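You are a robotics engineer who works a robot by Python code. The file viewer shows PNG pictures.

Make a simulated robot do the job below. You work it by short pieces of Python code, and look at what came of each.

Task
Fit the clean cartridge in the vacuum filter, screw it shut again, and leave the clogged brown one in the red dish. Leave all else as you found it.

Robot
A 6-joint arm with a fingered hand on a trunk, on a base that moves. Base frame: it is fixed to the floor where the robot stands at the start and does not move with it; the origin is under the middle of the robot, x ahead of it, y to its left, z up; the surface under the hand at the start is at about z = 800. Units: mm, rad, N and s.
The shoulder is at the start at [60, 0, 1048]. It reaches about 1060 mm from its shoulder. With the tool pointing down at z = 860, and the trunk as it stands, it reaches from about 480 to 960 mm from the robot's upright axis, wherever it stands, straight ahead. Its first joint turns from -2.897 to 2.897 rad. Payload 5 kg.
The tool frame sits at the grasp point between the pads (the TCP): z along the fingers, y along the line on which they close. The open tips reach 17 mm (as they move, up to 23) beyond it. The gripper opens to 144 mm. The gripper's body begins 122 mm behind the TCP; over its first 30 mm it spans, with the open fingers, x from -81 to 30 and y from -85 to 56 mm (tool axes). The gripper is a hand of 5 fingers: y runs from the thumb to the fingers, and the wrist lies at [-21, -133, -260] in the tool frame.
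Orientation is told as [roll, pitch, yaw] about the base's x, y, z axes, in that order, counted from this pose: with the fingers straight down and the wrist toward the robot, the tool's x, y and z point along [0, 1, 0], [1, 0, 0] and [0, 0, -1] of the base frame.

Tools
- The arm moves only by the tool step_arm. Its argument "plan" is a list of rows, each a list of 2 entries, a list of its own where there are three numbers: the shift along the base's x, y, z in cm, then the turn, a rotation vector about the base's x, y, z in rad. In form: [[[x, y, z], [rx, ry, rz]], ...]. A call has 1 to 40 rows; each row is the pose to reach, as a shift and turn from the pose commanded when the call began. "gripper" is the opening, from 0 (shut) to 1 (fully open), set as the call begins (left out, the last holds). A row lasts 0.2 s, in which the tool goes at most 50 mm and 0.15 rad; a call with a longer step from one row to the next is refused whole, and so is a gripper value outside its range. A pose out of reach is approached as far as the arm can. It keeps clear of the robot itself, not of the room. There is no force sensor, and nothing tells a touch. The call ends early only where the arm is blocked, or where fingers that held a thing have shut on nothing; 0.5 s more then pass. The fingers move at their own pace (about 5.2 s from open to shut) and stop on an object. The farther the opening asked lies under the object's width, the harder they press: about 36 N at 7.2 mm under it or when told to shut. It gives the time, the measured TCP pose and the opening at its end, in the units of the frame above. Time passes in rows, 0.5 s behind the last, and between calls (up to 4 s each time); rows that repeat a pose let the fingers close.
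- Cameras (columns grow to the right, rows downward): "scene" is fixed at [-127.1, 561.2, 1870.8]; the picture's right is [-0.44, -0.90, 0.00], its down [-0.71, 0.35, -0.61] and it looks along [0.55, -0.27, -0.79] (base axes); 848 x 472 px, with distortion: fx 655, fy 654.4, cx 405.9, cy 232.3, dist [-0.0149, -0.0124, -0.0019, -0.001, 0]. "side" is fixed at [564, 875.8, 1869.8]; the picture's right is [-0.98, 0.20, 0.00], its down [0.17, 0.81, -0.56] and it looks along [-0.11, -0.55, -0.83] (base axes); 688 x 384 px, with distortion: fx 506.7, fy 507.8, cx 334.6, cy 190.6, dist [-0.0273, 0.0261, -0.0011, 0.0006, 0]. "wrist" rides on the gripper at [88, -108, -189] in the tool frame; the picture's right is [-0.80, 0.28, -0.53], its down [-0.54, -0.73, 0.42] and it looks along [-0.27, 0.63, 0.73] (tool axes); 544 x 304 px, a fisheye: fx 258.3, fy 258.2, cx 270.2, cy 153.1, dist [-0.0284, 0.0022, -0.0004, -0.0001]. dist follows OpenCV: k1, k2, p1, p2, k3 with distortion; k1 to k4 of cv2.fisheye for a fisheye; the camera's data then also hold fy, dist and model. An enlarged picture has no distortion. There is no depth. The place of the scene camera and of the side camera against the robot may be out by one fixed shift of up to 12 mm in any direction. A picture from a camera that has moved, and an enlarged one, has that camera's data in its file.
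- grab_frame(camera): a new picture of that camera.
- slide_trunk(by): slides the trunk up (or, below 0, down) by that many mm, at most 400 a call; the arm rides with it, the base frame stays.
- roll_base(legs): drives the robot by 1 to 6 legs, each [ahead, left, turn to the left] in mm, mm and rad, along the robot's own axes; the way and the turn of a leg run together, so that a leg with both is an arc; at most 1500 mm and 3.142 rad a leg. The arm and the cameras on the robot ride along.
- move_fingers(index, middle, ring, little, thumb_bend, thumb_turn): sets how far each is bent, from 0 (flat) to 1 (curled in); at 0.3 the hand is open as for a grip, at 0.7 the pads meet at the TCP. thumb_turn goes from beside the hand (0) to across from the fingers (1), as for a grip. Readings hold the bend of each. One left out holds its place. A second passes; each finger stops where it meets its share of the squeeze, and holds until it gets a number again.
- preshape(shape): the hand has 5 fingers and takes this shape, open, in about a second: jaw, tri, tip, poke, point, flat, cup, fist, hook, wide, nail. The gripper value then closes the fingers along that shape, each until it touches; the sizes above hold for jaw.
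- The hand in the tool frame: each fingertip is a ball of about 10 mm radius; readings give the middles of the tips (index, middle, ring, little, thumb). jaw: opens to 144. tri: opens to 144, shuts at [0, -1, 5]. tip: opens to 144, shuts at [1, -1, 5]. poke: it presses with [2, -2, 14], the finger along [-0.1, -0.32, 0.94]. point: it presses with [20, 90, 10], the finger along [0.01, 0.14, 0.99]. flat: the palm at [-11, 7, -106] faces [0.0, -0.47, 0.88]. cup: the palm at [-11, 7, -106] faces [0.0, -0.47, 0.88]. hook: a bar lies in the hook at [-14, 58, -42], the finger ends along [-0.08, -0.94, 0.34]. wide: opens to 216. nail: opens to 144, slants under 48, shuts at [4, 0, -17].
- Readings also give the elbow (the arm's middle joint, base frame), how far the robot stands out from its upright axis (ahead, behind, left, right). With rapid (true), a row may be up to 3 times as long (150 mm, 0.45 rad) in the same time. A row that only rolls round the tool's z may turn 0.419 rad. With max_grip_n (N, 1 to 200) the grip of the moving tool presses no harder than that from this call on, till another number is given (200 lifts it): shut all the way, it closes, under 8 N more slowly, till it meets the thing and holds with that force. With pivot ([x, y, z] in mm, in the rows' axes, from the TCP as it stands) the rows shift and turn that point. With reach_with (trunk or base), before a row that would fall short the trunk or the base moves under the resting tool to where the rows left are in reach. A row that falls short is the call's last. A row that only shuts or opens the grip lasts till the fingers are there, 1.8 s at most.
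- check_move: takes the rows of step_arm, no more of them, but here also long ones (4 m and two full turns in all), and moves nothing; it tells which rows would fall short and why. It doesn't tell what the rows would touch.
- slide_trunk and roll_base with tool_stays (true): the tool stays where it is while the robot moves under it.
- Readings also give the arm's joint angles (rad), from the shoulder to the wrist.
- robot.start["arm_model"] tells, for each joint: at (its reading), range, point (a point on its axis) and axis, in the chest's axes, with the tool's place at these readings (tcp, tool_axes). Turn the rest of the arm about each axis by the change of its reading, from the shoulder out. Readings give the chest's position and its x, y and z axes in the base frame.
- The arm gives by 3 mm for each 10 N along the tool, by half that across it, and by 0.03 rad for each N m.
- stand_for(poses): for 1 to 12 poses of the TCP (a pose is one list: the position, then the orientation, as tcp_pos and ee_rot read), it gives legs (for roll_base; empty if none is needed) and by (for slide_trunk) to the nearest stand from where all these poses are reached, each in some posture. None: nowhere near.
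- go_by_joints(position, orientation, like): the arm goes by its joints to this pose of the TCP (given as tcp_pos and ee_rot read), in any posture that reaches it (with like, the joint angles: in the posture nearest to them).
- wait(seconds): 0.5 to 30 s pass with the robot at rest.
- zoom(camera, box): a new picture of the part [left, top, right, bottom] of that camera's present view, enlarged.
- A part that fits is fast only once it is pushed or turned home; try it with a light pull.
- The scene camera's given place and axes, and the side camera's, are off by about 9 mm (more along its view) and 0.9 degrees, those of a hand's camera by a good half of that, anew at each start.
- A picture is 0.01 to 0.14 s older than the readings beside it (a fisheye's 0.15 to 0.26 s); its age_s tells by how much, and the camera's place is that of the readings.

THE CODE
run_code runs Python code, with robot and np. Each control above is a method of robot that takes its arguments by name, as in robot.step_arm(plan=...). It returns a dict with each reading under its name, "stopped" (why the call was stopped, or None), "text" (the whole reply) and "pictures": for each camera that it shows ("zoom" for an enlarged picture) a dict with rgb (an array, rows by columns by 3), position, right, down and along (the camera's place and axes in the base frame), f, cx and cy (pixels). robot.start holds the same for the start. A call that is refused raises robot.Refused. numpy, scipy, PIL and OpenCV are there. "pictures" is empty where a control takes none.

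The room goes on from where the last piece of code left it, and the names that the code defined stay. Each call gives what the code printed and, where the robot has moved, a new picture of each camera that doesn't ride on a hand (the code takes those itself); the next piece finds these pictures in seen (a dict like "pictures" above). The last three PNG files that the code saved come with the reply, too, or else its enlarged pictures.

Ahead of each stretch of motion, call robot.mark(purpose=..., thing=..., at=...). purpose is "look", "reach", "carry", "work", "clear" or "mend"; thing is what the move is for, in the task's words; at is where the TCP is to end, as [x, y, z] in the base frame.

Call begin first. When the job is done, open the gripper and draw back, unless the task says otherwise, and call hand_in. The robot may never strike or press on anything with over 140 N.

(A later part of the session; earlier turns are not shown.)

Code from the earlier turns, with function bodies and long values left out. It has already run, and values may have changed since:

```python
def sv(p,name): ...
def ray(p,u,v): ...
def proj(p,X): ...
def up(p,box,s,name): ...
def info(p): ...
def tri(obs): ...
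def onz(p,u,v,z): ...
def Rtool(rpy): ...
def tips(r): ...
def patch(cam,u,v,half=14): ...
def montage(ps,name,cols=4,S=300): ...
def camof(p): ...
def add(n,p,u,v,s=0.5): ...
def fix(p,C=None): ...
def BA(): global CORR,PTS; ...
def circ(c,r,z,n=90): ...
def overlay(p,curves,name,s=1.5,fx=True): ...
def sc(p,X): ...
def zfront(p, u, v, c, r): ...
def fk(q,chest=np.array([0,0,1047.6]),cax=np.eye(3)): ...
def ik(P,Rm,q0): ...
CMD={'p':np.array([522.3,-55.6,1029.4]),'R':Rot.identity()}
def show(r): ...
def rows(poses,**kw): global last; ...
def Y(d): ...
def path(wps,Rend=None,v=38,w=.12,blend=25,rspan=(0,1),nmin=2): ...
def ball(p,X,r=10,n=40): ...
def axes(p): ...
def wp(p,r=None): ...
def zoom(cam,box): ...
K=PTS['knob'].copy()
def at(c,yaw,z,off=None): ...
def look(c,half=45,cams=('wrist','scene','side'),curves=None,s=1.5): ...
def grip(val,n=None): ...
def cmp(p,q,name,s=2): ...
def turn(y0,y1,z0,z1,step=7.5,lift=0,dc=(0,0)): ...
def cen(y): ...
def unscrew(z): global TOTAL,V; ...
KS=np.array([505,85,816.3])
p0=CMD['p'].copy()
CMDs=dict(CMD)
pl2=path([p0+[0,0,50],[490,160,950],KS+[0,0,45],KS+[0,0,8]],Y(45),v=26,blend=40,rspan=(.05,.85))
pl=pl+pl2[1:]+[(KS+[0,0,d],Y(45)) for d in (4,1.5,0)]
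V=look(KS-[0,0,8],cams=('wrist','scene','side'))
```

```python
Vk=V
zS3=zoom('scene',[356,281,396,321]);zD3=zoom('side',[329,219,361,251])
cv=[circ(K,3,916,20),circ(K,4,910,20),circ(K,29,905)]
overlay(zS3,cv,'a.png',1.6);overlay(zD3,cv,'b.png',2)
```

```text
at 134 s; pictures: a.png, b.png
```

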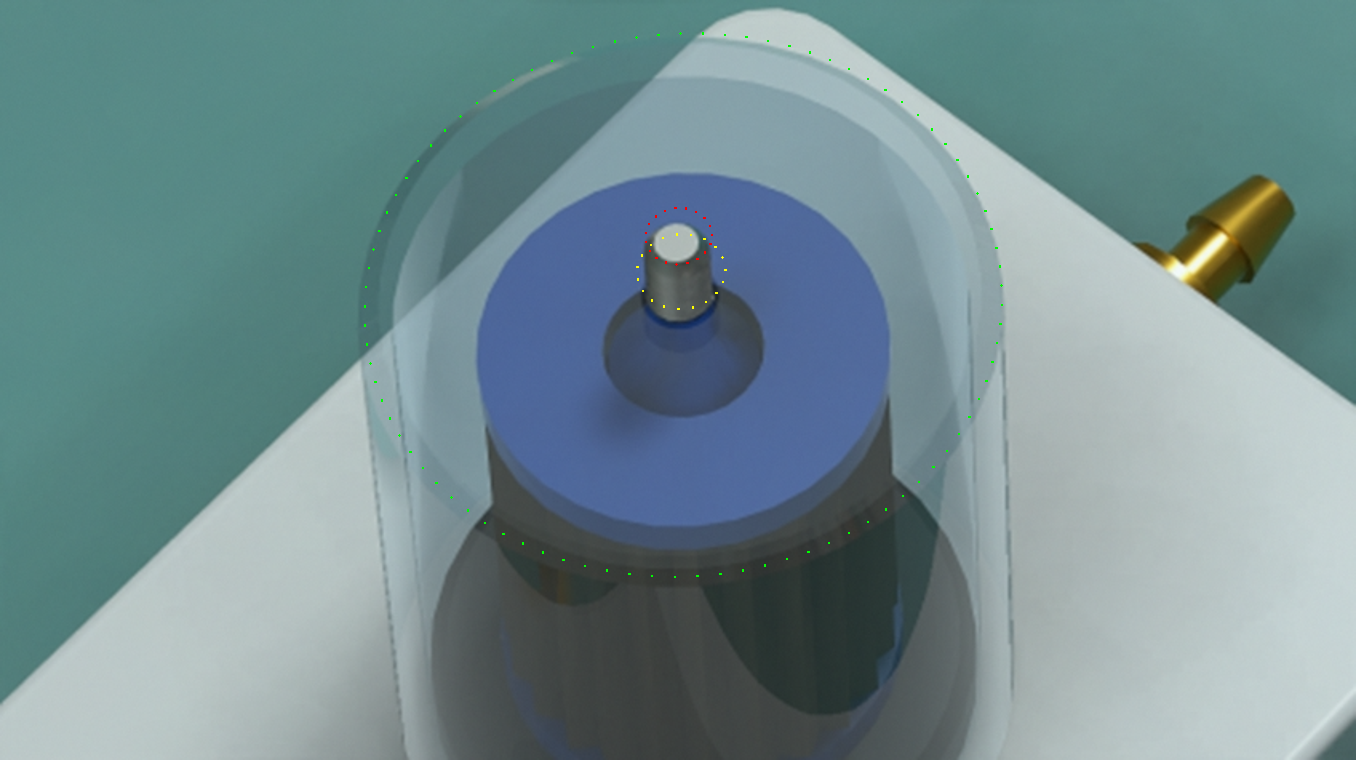

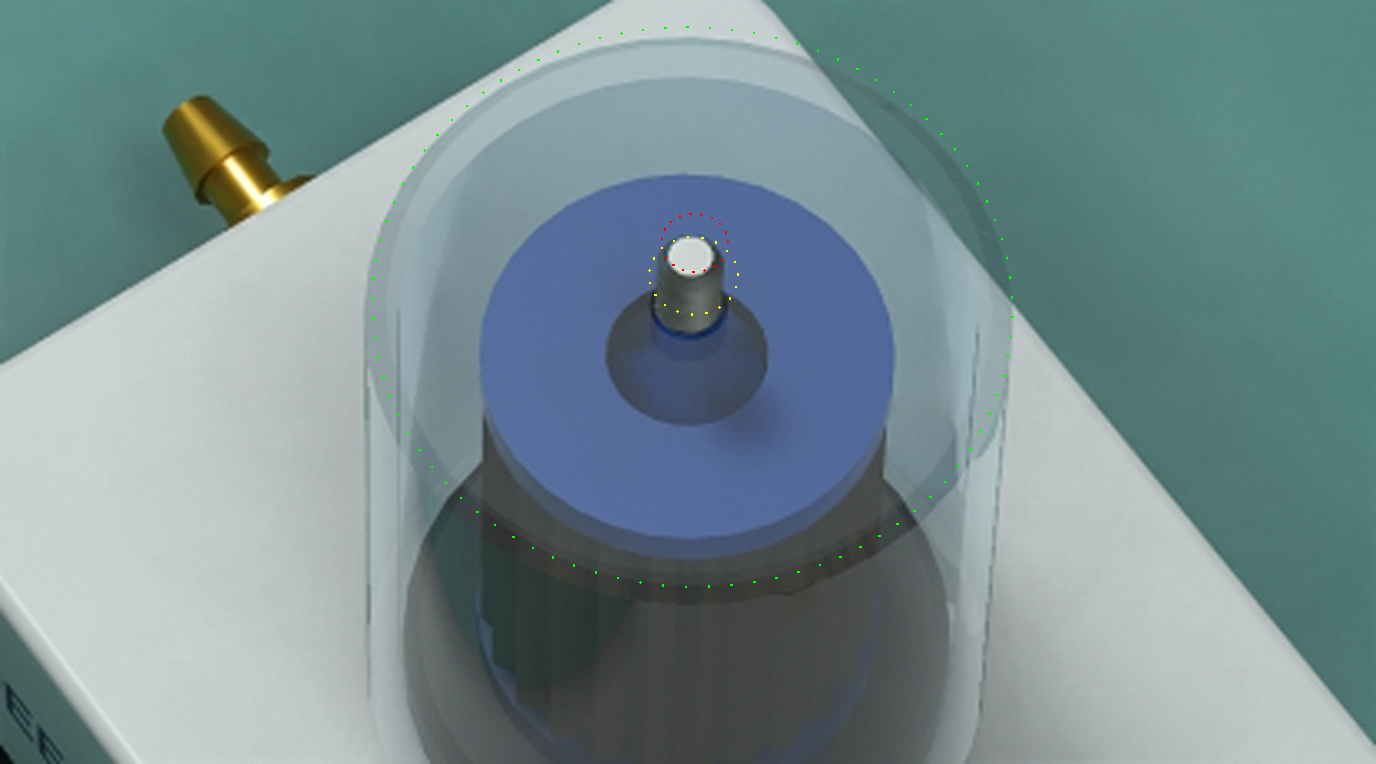

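```python
def T2(obs): 
    X,e=tri([(fix(p),u,v) for p,u,v in obs]);print(X.round(2),np.round(e,2));return X
def un(u,v,s): return ((u+.5)/s-.5,(v+.5)/s-.5)
STUD=T2([(zS3,*un(676,243,1.6)),(zD3,*un(690,256,2))])
HOLE=T2([(zS3,*un(679.5,296,1.6)),(zD3,*un(689,307,2))])
OLD=T2([(zS3,*un(683.5,349,1.6)),(zD3,*un(687.5,355,2))])
robot.mark(purpose='clear',thing='black knob',at=(KS+[0,0,50]).tolist())
r=grip(0.28)
BIAS=np.array([0.2,-0.8,0.3])
gB=at(STUD,30,898,[0,-0.8])-BIAS
robot.mark(purpose='reach',thing='clear bowl of the vacuum filter',at=gB.tolist())
r=rows(path([KS+[0,0,50],[470,230,950],gB+[0,0,55],gB+[0,0,6]],Y(30),v=26,blend=30,rspan=(.1,.8))+[(gB+[0,0,2],Y(30)),(gB,Y(30))],gripper=0.56)
V=look(HOLE-[0,0,10],half=55)
```

```text
[438.01 353.15 914.17] [0.07 0.07]
[437.98 353.25 905.13] [0.15 0.15]
[437.92 353.24 896.12] [0.11 0.11]
t 135.4 stop None tcp [505.3, 82.9, 817.8] rot [-0.001, 0.007, 0.783] w 43.3 cmd [505.   85.  816.3] [0.    0.    0.785] d [ 0.3 -2.1  1.5]
  tips [[11.8, 30.2, 5.4], [-12.3, 33.4, 6.3], [-35.0, -9.3, -80.2], [-51.4, -12.9, -88.4], [0.5, -34.9, 4.8]] bend [0.59, 0.58, 0.95, 0.96, 0.58, 1.0] q [0.07, 0.166, 0.0, 2.356, 1.112, 0.571, -2.107] chest [1.0, 0.4, 1049.4]
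t 140.3 stop None tcp [439.3, 353.9, 896.8] rot [0.0, 0.002, 0.526] w 80.3 cmd [438.5 354.3 897.7] [0.    0.    0.524] d [ 0.8 -0.4 -0.9]
  tips [[12.3, 49.3, 4.4], [-11.8, 50.5, 5.5], [-35.0, -9.3, -80.2], [-51.4, -12.9, -88.4], [-0.4, -51.0, 4.0]] bend [0.48, 0.48, 0.95, 0.96, 0.48, 1.0] q [-0.773, 0.028, 0.0, 2.264, -0.667, 0.305, 0.696] chest [0.6, 1.7, 1047.9]
at 140 s; pictures: scene, side, a.png, b.png, c.png
```

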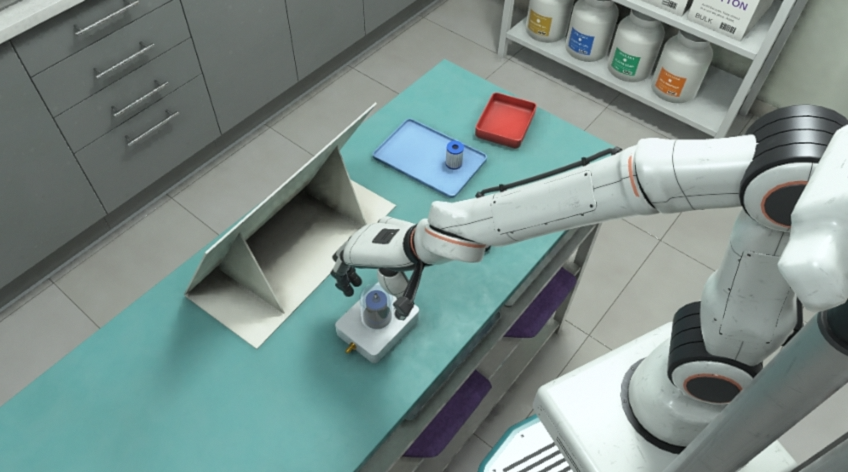

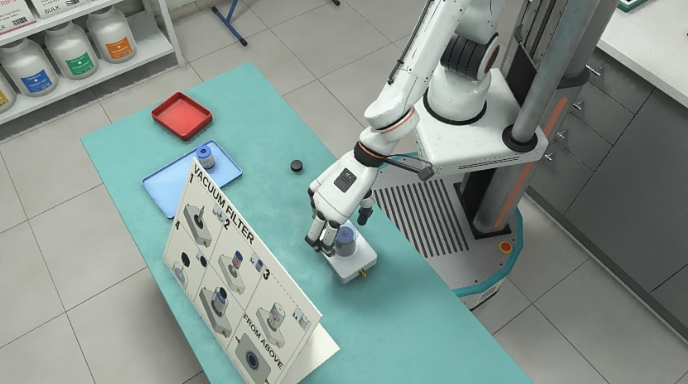

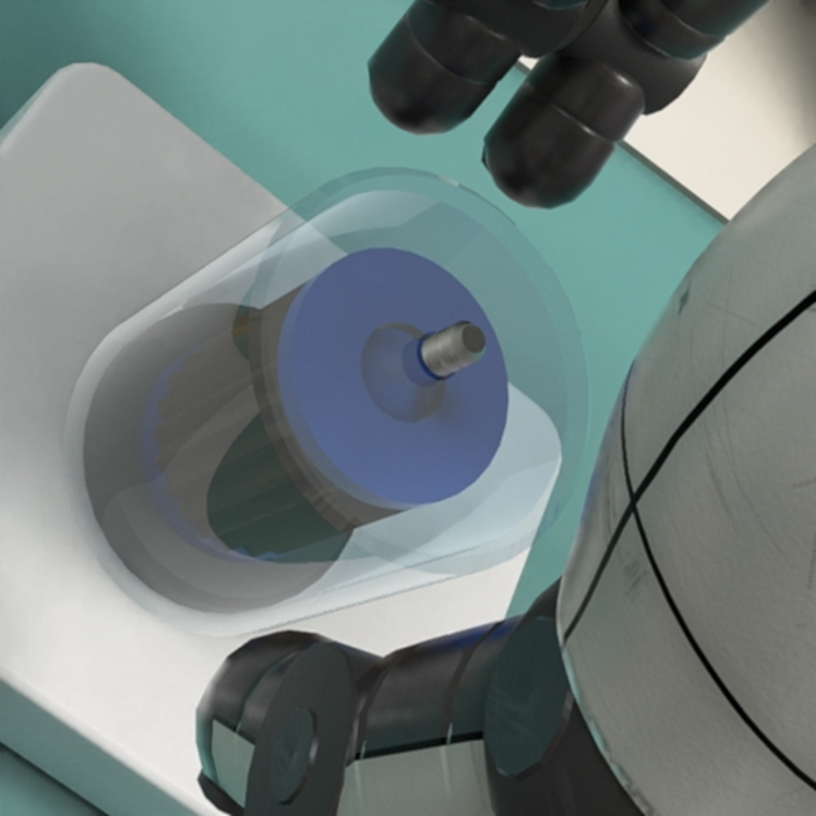

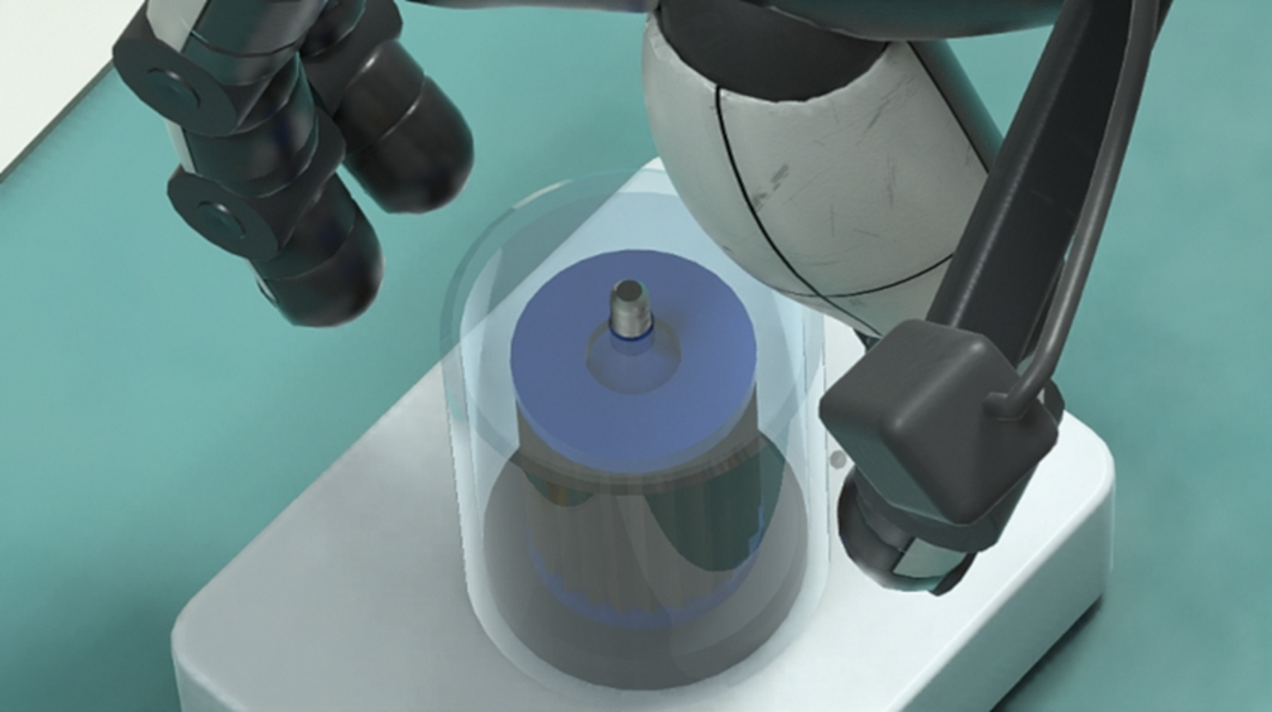

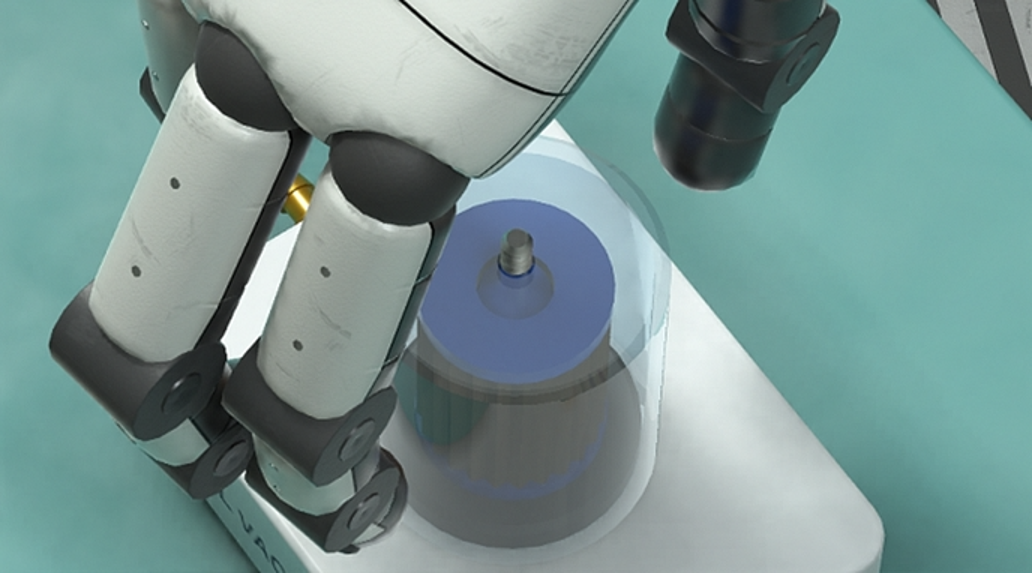

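```python
BS=np.array([545,190.])
r=grip(0,12)
Vb0=look(HOLE-[0,0,10],half=55)
robot.mark(purpose='carry',thing='clear bowl, to a free spot on the table',at=[545,190,861])
r=rows(path([gB+[0,0,95]],v=10))
Vb1=look(HOLE+[0,0,60],half=75)
```

```text
t 142.4 stop None tcp [439.4, 353.9, 897.1] rot [0.0, 0.002, 0.526] w 49.8 cmd [438.5 354.3 897.7] [0.    0.    0.524] d [ 0.9 -0.4 -0.6]
  tips [[12.6, 33.8, 6.2], [-12.2, 34.2, 6.4], [-34.5, -10.6, -86.4], [-50.8, -11.5, -95.1], [0.9, -38.1, 3.8]] bend [0.56, 0.57, 0.99, 1.0, 0.55, 1.0] q [-0.773, 0.028, 0.0, 2.264, -0.668, 0.305, 0.698] chest [0.6, 1.7, 1047.9]
t 145.4 stop None tcp [439.5, 354.1, 992.5] rot [0.0, 0.002, 0.526] w 50.3 cmd [438.5 354.3 992.7] [0.    0.    0.524] d [ 1.  -0.2 -0.2]
  tips [[12.6, 33.8, 6.2], [-13.4, 34.0, 5.4], [-35.9, -6.8, -93.5], [-52.5, -7.9, -100.2], [0.3, -37.4, 4.4]] bend [0.56, 0.57, 1.0, 1.0, 0.55, 1.0] q [-0.775, -0.11, 0.0, 2.147, -0.459, 0.576, 0.33] chest [0.5, 1.6, 1047.9]
at 145 s; pictures: scene, side, a.png, b.png, c.png
```

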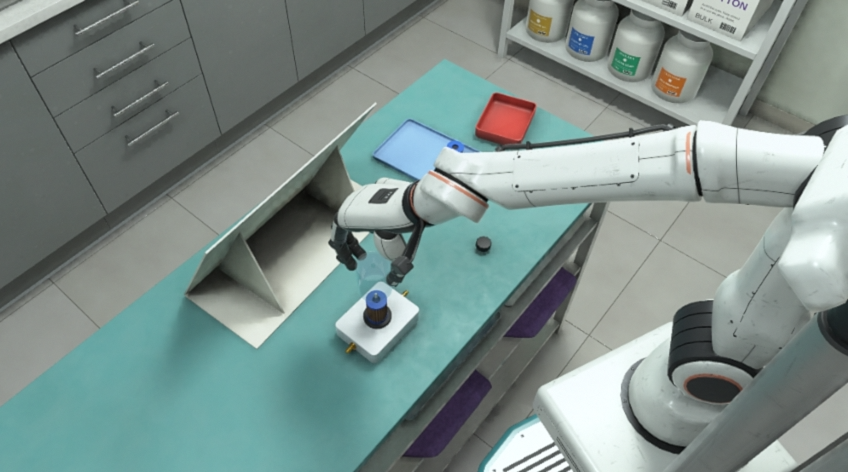

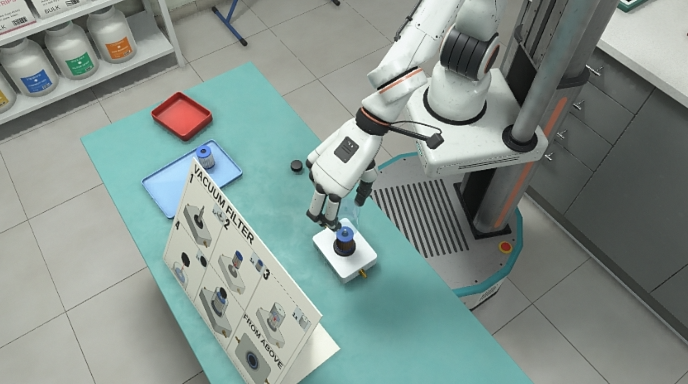

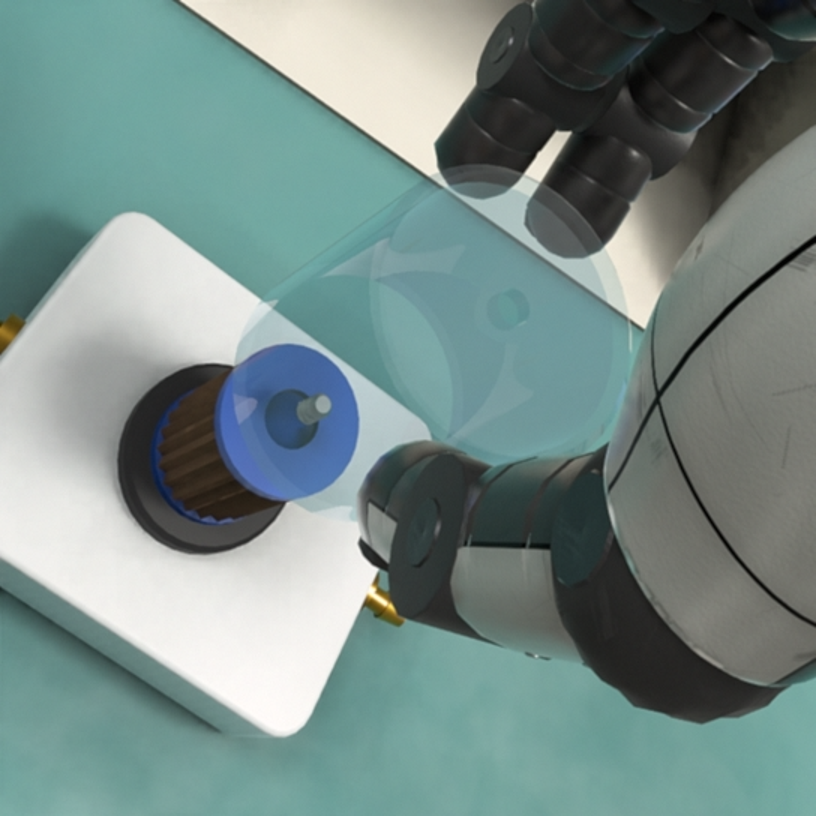

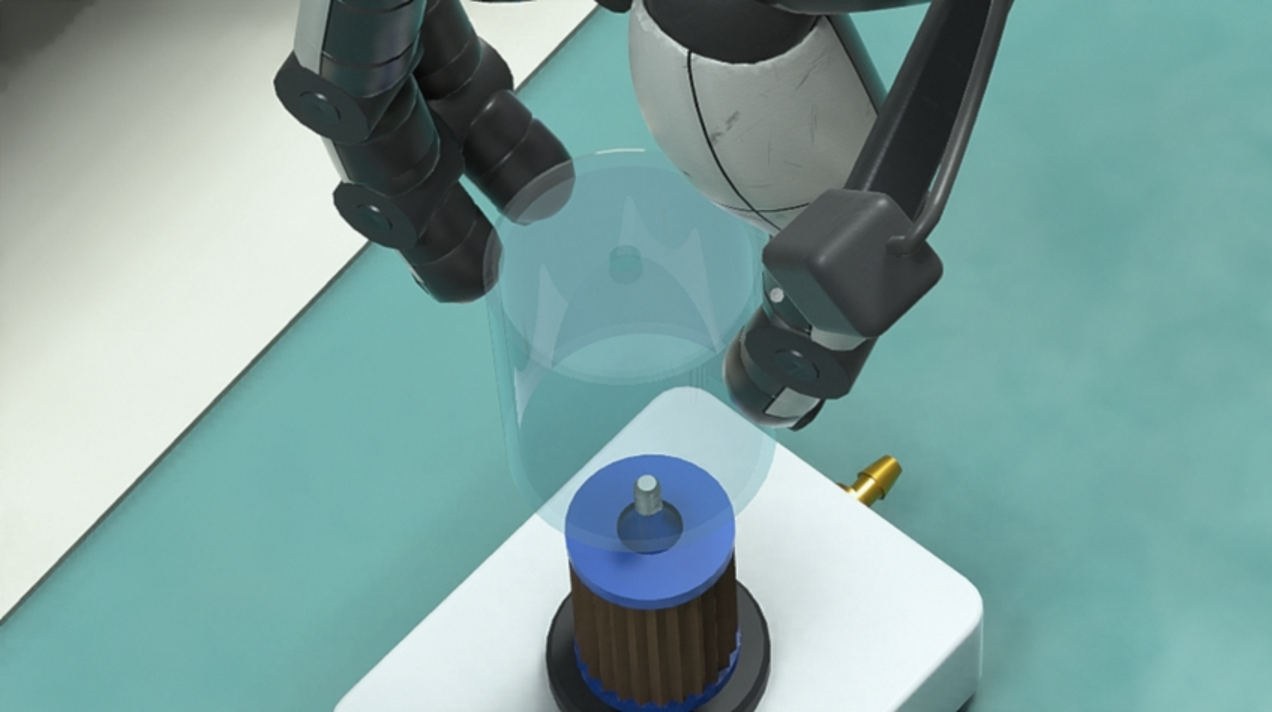

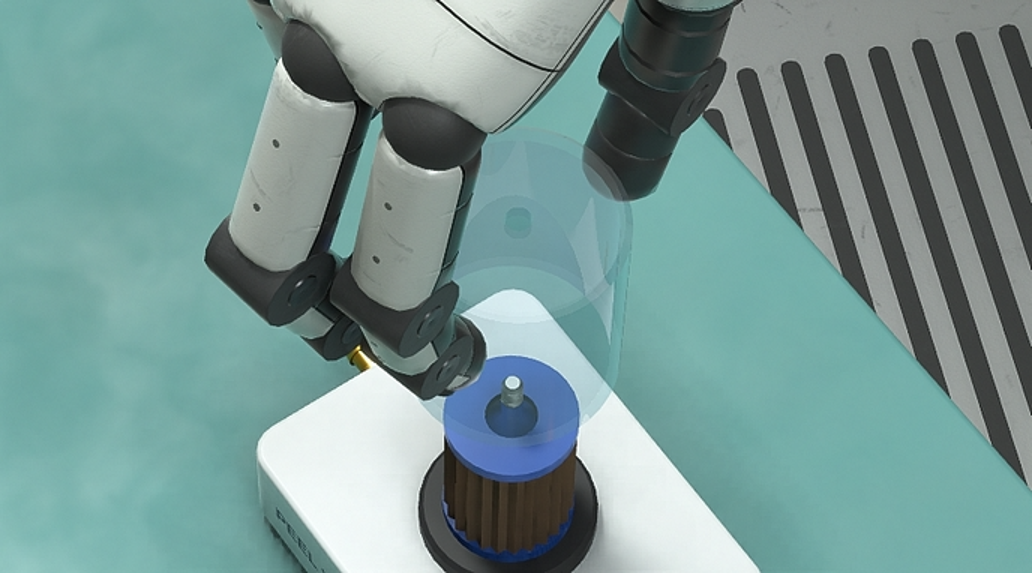

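```python
h=T2([(Vb1['scene'],*un(625,264,1.5)),(Vb1['side'],*un(517,222,1.5))])
Vn=look([505,84,812],half=30,cams=('scene','side'))
Vs=zoom('scene',[350,285,402,340]);overlay(Vs,[circ(STUD,26,838),circ(STUD,24,844),circ(STUD,19,844)],'c.png',1.6)
```

```text
[438.65 354.09 998.91] [0.02 0.02]
at 145 s; pictures: a.png, b.png, c.png
```

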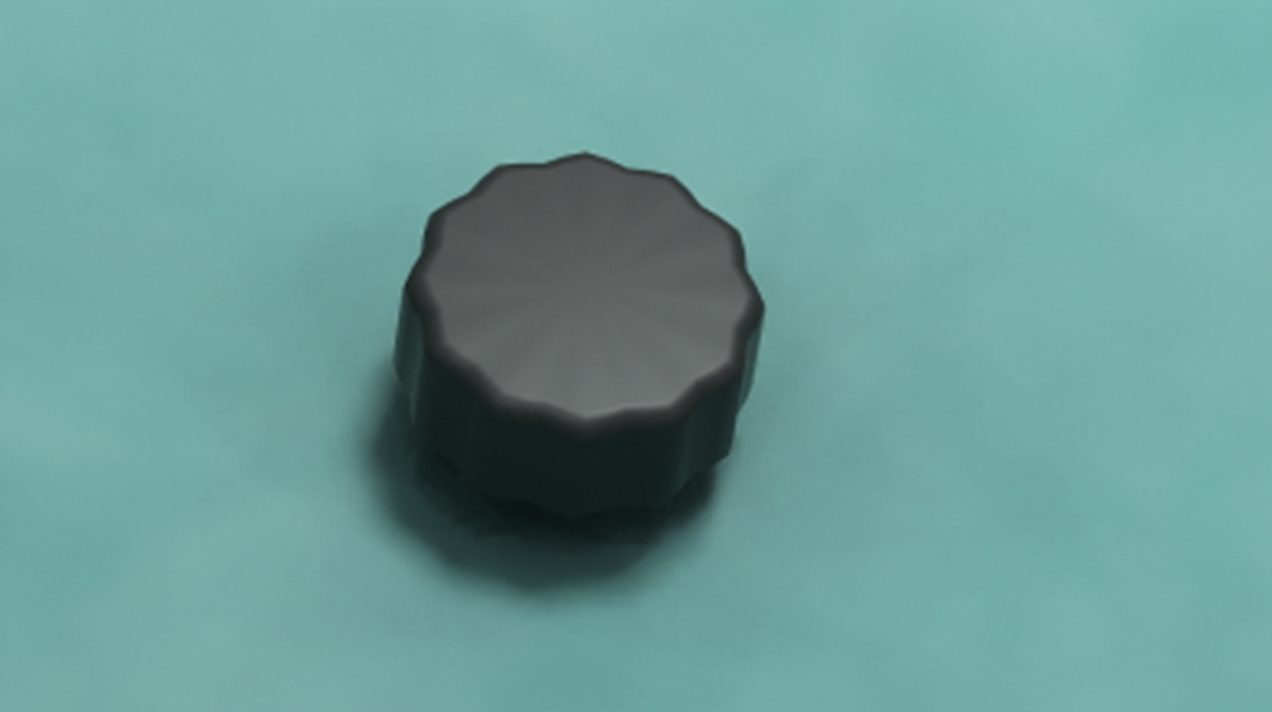

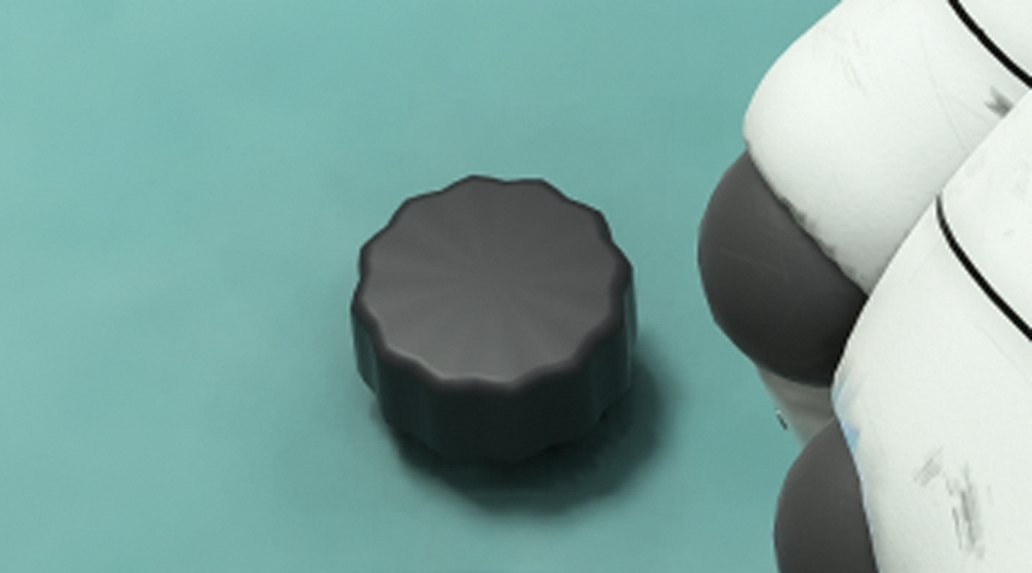

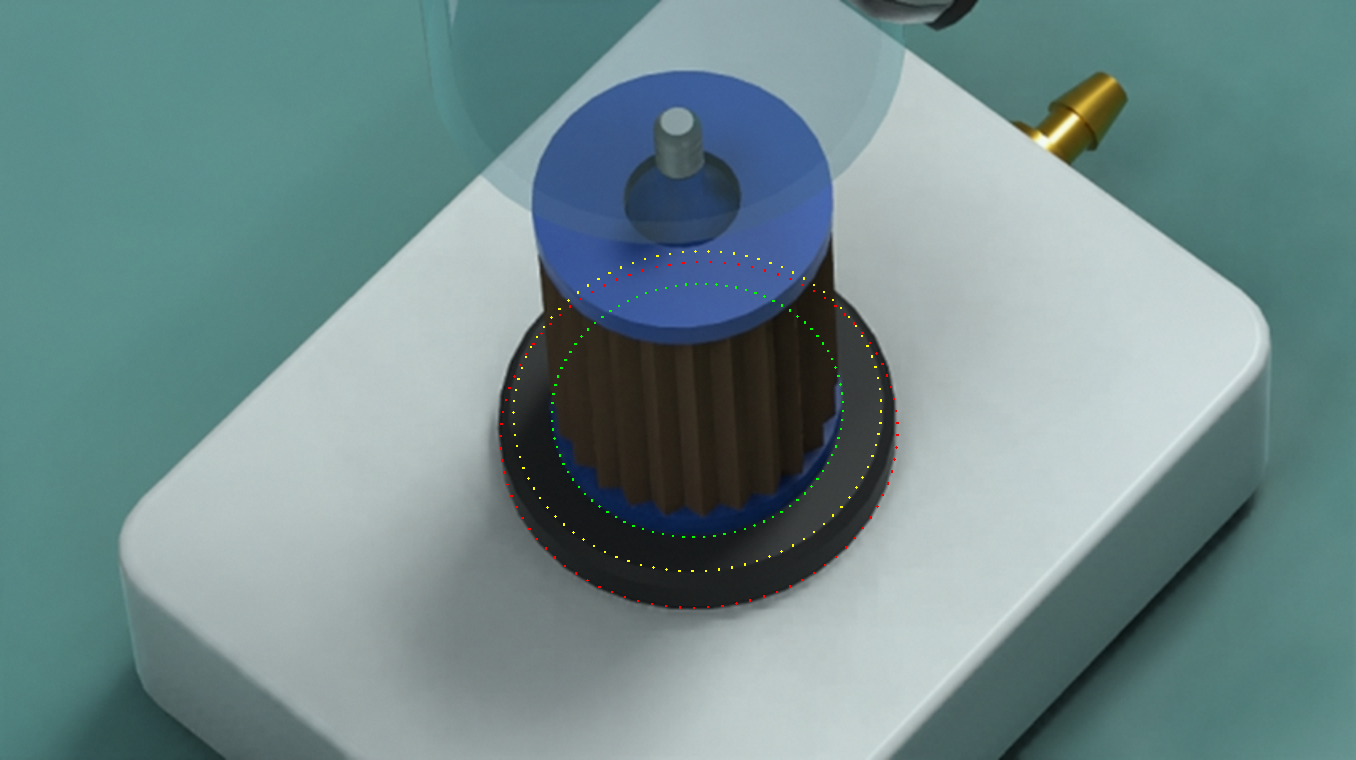

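```python
KT=T2([(Vn['scene'],*un(585,288,1.5)),(Vn['side'],*un(493,281,1.5))])
TAB=KT[2]-(K[2]-905.2);print('table',TAB)
zb=gB[2]-(838-np.clip(TAB,799.5,802))-0.3
pB=np.array([BS[0],BS[1],zb])
r=rows(path([[pB[0]-15,pB[1]+25,985],pB+[0,0,50],pB+[0,0,6]],v=22,blend=40)+[(pB+[0,0,d],Y(30)) for d in (3,1,0)])
V=look(pB-[0,0,25],half=60)
```

```text
[507.84  87.8  820.26] [0.18 0.18]
table 801.8033219344271
t 149.7 stop None tcp [545.0, 189.5, 862.3] rot [-0.003, 0.002, 0.519] w 50.4 cmd [545.  190.  861.2] [0.    0.    0.524] d [ 0.  -0.5  1.1]
  tips [[12.6, 33.8, 6.2], [-13.4, 34.0, 5.4], [-35.9, -6.8, -93.5], [-52.5, -7.9, -100.2], [0.3, -37.4, 4.4]] bend [0.56, 0.57, 1.0, 1.0, 0.55, 1.0] q [-0.269, 0.126, 0.0, 2.26, 0.824, 0.222, -1.127] chest [1.0, 1.3, 1048.0]
at 150 s; pictures: scene, side, a.png, b.png, c.png
```

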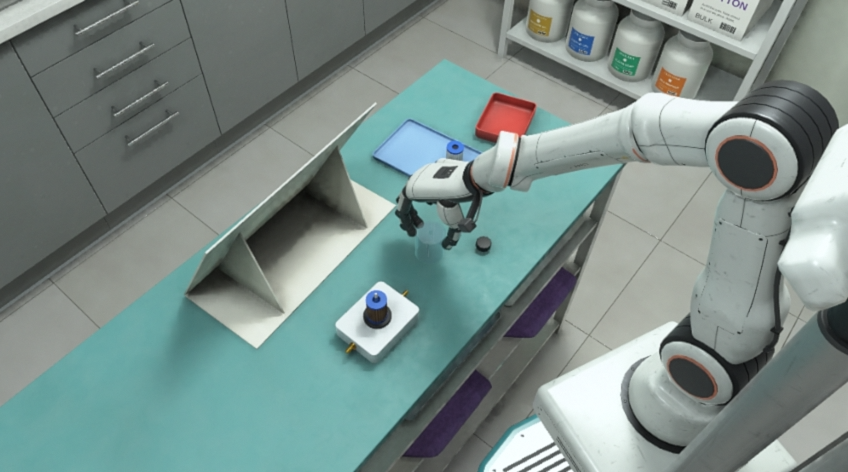

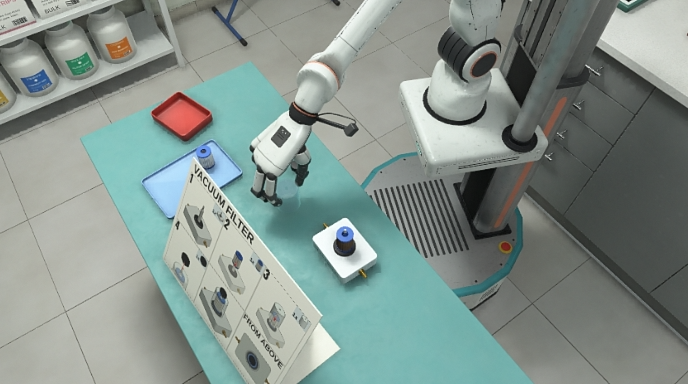

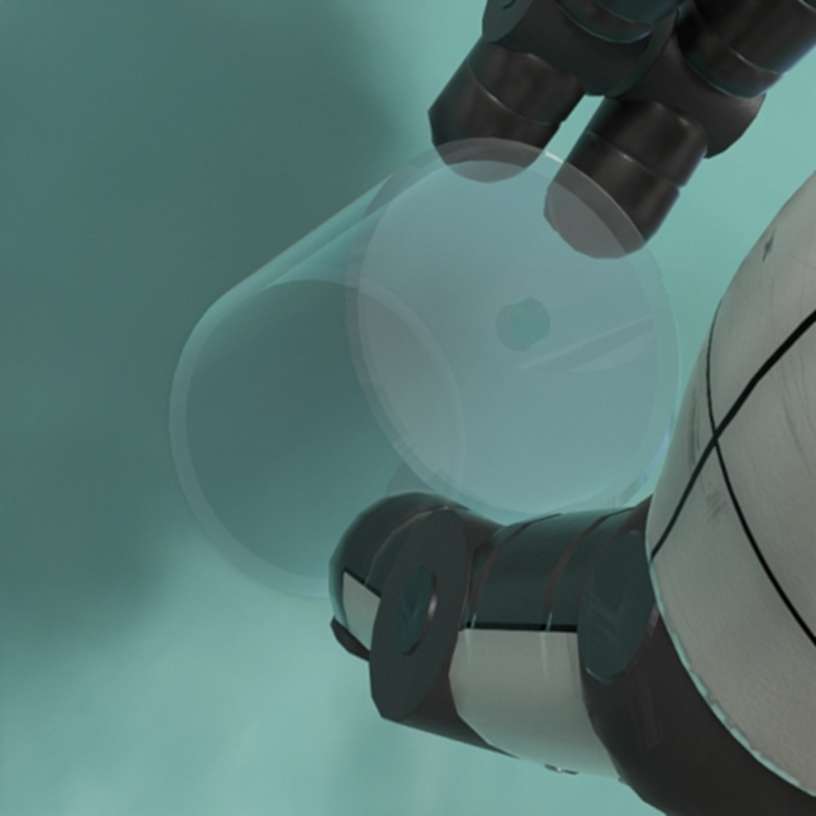

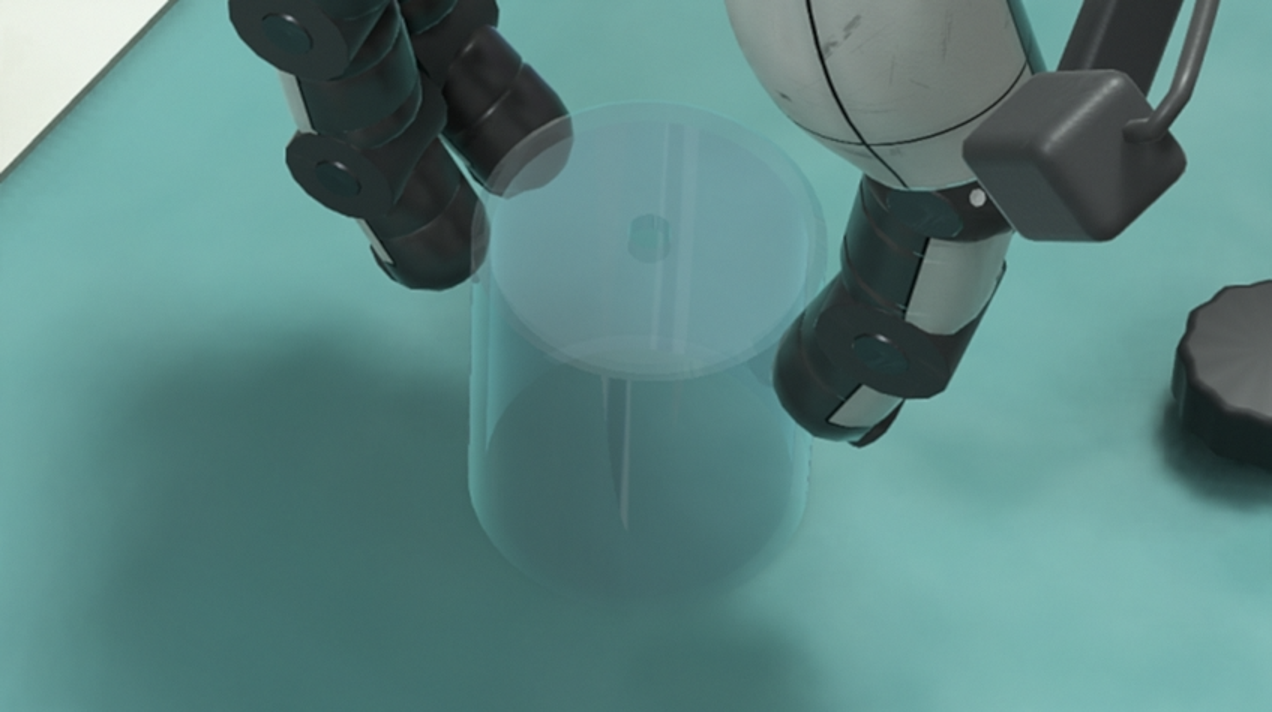

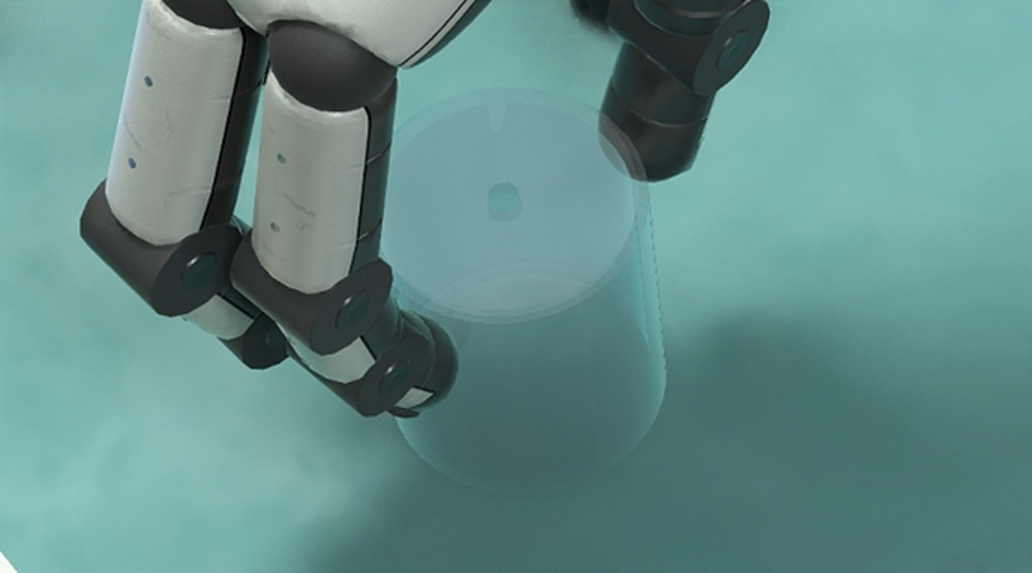

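```python
Vb2=V
h=T2([(V['scene'],*un(648.5,238,1.5)),(V['side'],*un(504,202,1.5))])
kk=T2([(Vk['scene'],*un(641,285,1.5)),(Vk['side'],*un(518,232,1.5))])
dS=zoom('scene',[465,85,545,155]);dD=zoom('side',[145,85,220,145]);sv(dS,'a.png');sv(dD,'b.png')
```

```text
[545.09 189.59 867.58] [0.06 0.06]
[504.37  85.45 822.7 ] [0.3 0.3]
at 150 s; pictures: a.png, b.png
```

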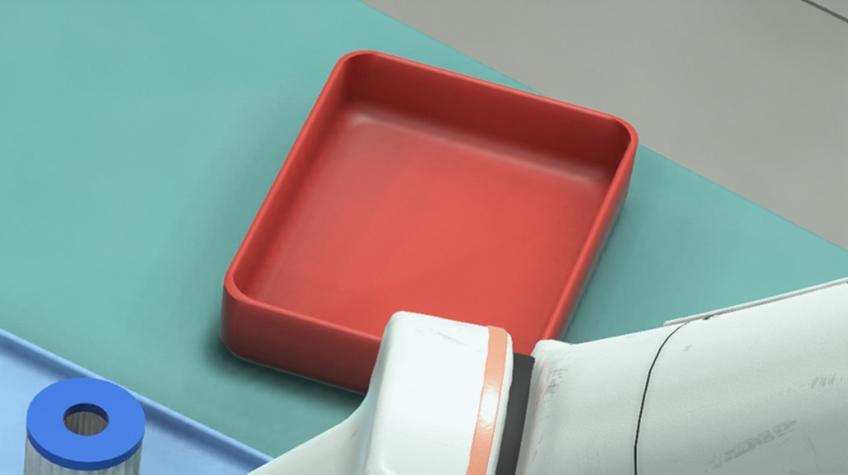

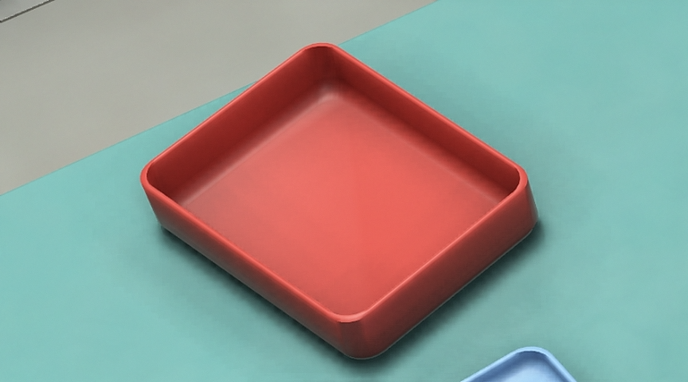

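```python
d1=T2([(dS,355,53),(dD,144,177)]);d2=T2([(dS,633,126),(dD,320,45)]);d3=T2([(dS,228,288),(dD,349,320)])
DISH=(d2+d3)/2;print(DISH,np.linalg.norm(d1-d2),np.linalg.norm(d1-d3),np.degrees(np.arctan2(*(d1-d3)[1::-1])))
robot.mark(purpose='clear',thing='clear bowl',at=(pB+[0,0,50]).tolist())
r=grip(0.52)
gC=at(STUD,30,890,[0,0])-[0.3,-0.6,0]
robot.mark(purpose='reach',thing='clogged brown cartridge',at=gC.tolist())
r=rows(path([pB+[0,0,85],gC+[0,0,62],gC+[0,0,6]],v=22,blend=30)+[(gC+[0,0,2],Y(30)),(gC,Y(30))])
Vc0=look(OLD-[0,0,10],half=50)
```

```text
[ 873.98 -157.55  830.44] [0.35 0.35]
[ 797.34 -223.25  830.84] [0.75 0.75]
[789.24 -56.77 832.38] [0.11 0.11]
[ 793.29157479 -140.0106527   831.60974475] 100.94353841978226 131.68935965887084 -49.942222015538896
t 151.4 stop None tcp [544.8, 189.6, 862.3] rot [-0.003, 0.002, 0.519] w 74.4 cmd [545.  190.  861.2] [0.    0.    0.524] d [-0.2 -0.4  1.1]
  tips [[12.9, 46.7, 6.4], [-13.6, 47.5, 4.7], [-35.1, -10.3, -79.4], [-51.4, -11.1, -87.6], [-0.5, -48.5, 3.5]] bend [0.49, 0.49, 0.96, 0.96, 0.49, 1.0] q [-0.269, 0.124, 0.0, 2.26, 0.824, 0.222, -1.127] chest [1.0, 1.3, 1047.9]
t 156.1 stop None tcp [437.2, 352.3, 890.0] rot [-0.003, 0.0, 0.518] w 74.5 cmd [437.7 353.7 890. ] [0.    0.    0.524] d [-0.5 -1.4  0. ]
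  tips [[12.9, 46.7, 6.4], [-13.6, 47.5, 4.7], [-35.4, -9.5, -78.5], [-51.4, -11.1, -87.6], [-0.5, -48.5, 3.5]] bend [0.49, 0.49, 0.95, 0.96, 0.49, 1.0] q [-0.777, 0.038, 0.0, 2.278, -0.757, 0.288, 0.801] chest [0.6, 1.8, 1047.9]
at 156 s; pictures: scene, side, a.png, b.png, c.png
```

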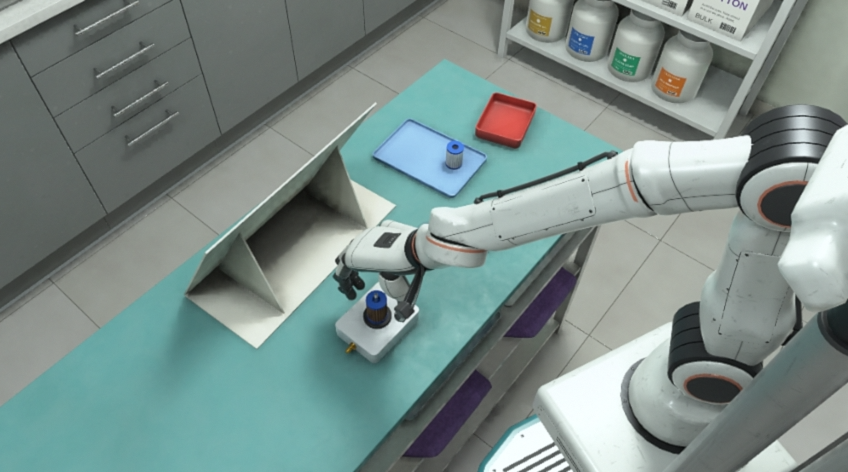

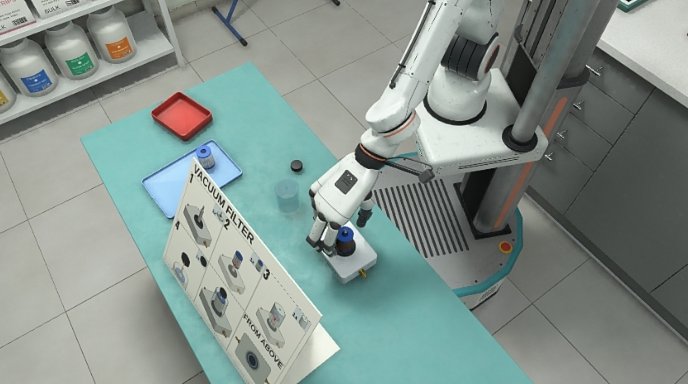

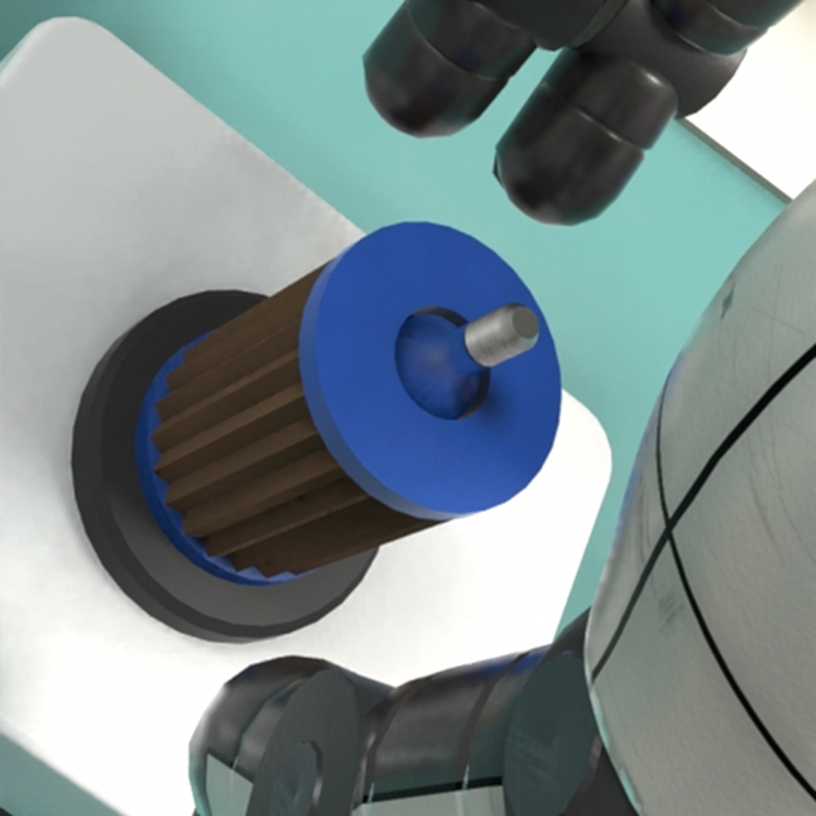

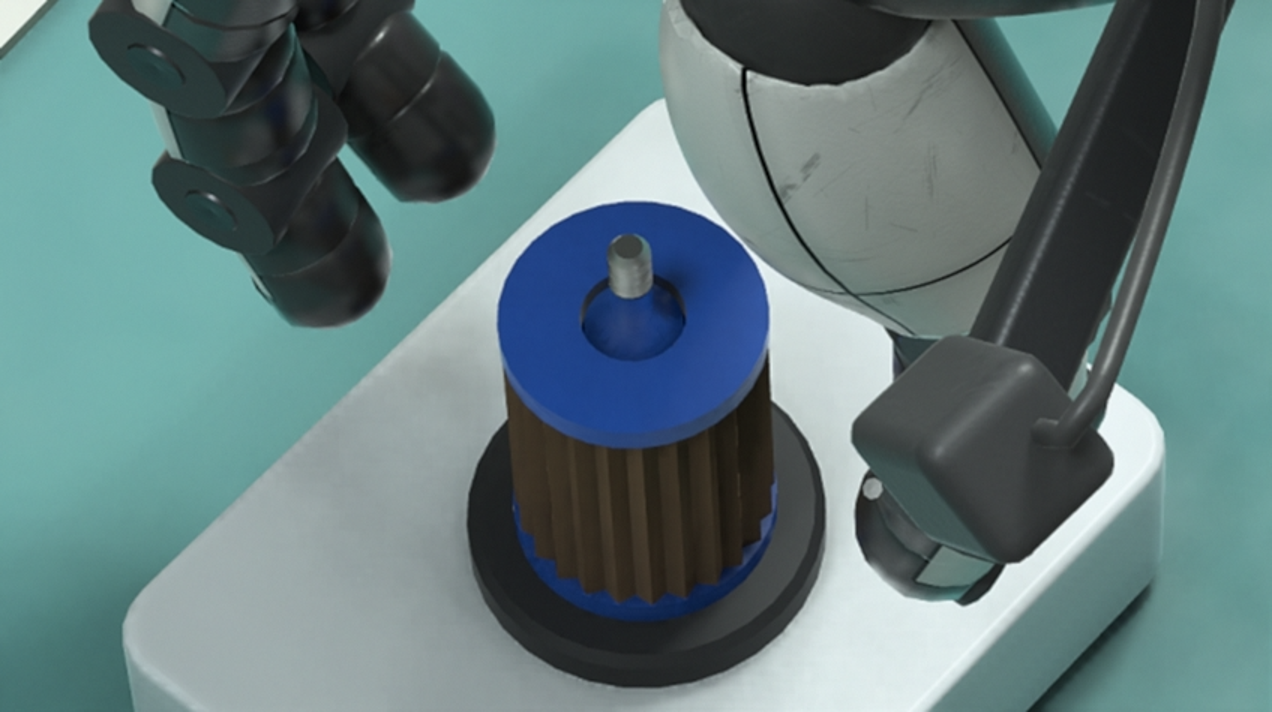

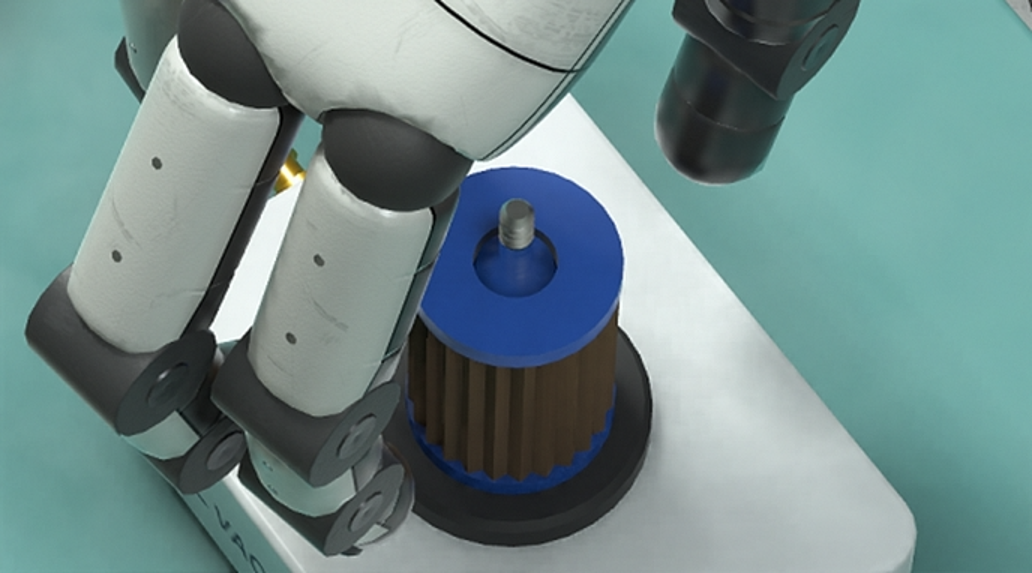

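```python
r=grip(0,14)
if r['gripper_width']>38: r=rows([(CMD['p'],CMD['R'])]*3)
robot.mark(purpose='carry',thing='clogged brown cartridge, to the red dish',at=[793,-140,852])
r=rows([(gC+[0,0,d],Y(30)) for d in (1,3,6,10,14)])
Vc1=look(OLD-[0,0,10],half=50)
cmp(Vc0['scene'],Vc1['scene'],'b.png',1.5)
```

```text
t 158.6 stop None tcp [437.6, 352.6, 890.1] rot [-0.004, -0.003, 0.519] w 29.6 cmd [437.7 353.7 890. ] [0.    0.    0.524] d [-0.1 -1.1  0.1]
  tips [[12.5, 23.3, 5.8], [-12.6, 23.2, 5.2], [-34.9, -9.7, -86.3], [-50.8, -10.1, -94.0], [0.3, -27.5, 4.1]] bend [0.62, 0.63, 0.98, 0.99, 0.61, 1.0] q [-0.777, 0.038, 0.0, 2.279, -0.757, 0.286, 0.805] chest [0.8, 1.9, 1047.9]
t 159.9 stop None tcp [438.0, 352.3, 904.1] rot [-0.004, -0.005, 0.519] w 29.6 cmd [437.7 353.7 904. ] [0.    0.    0.524] d [ 0.3 -1.4  0.1]
  tips [[12.5, 23.3, 5.8], [-12.6, 23.2, 5.2], [-36.2, -7.0, -92.1], [-52.2, -8.1, -99.7], [0.3, -27.5, 4.1]] bend [0.62, 0.63, 1.0, 1.0, 0.61, 1.0] q [-0.777, 0.01, 0.0, 2.267, -0.684, 0.321, 0.709] chest [0.7, 1.8, 1047.9]
at 160 s; pictures: scene, side, a.png, c.png, b.png
```

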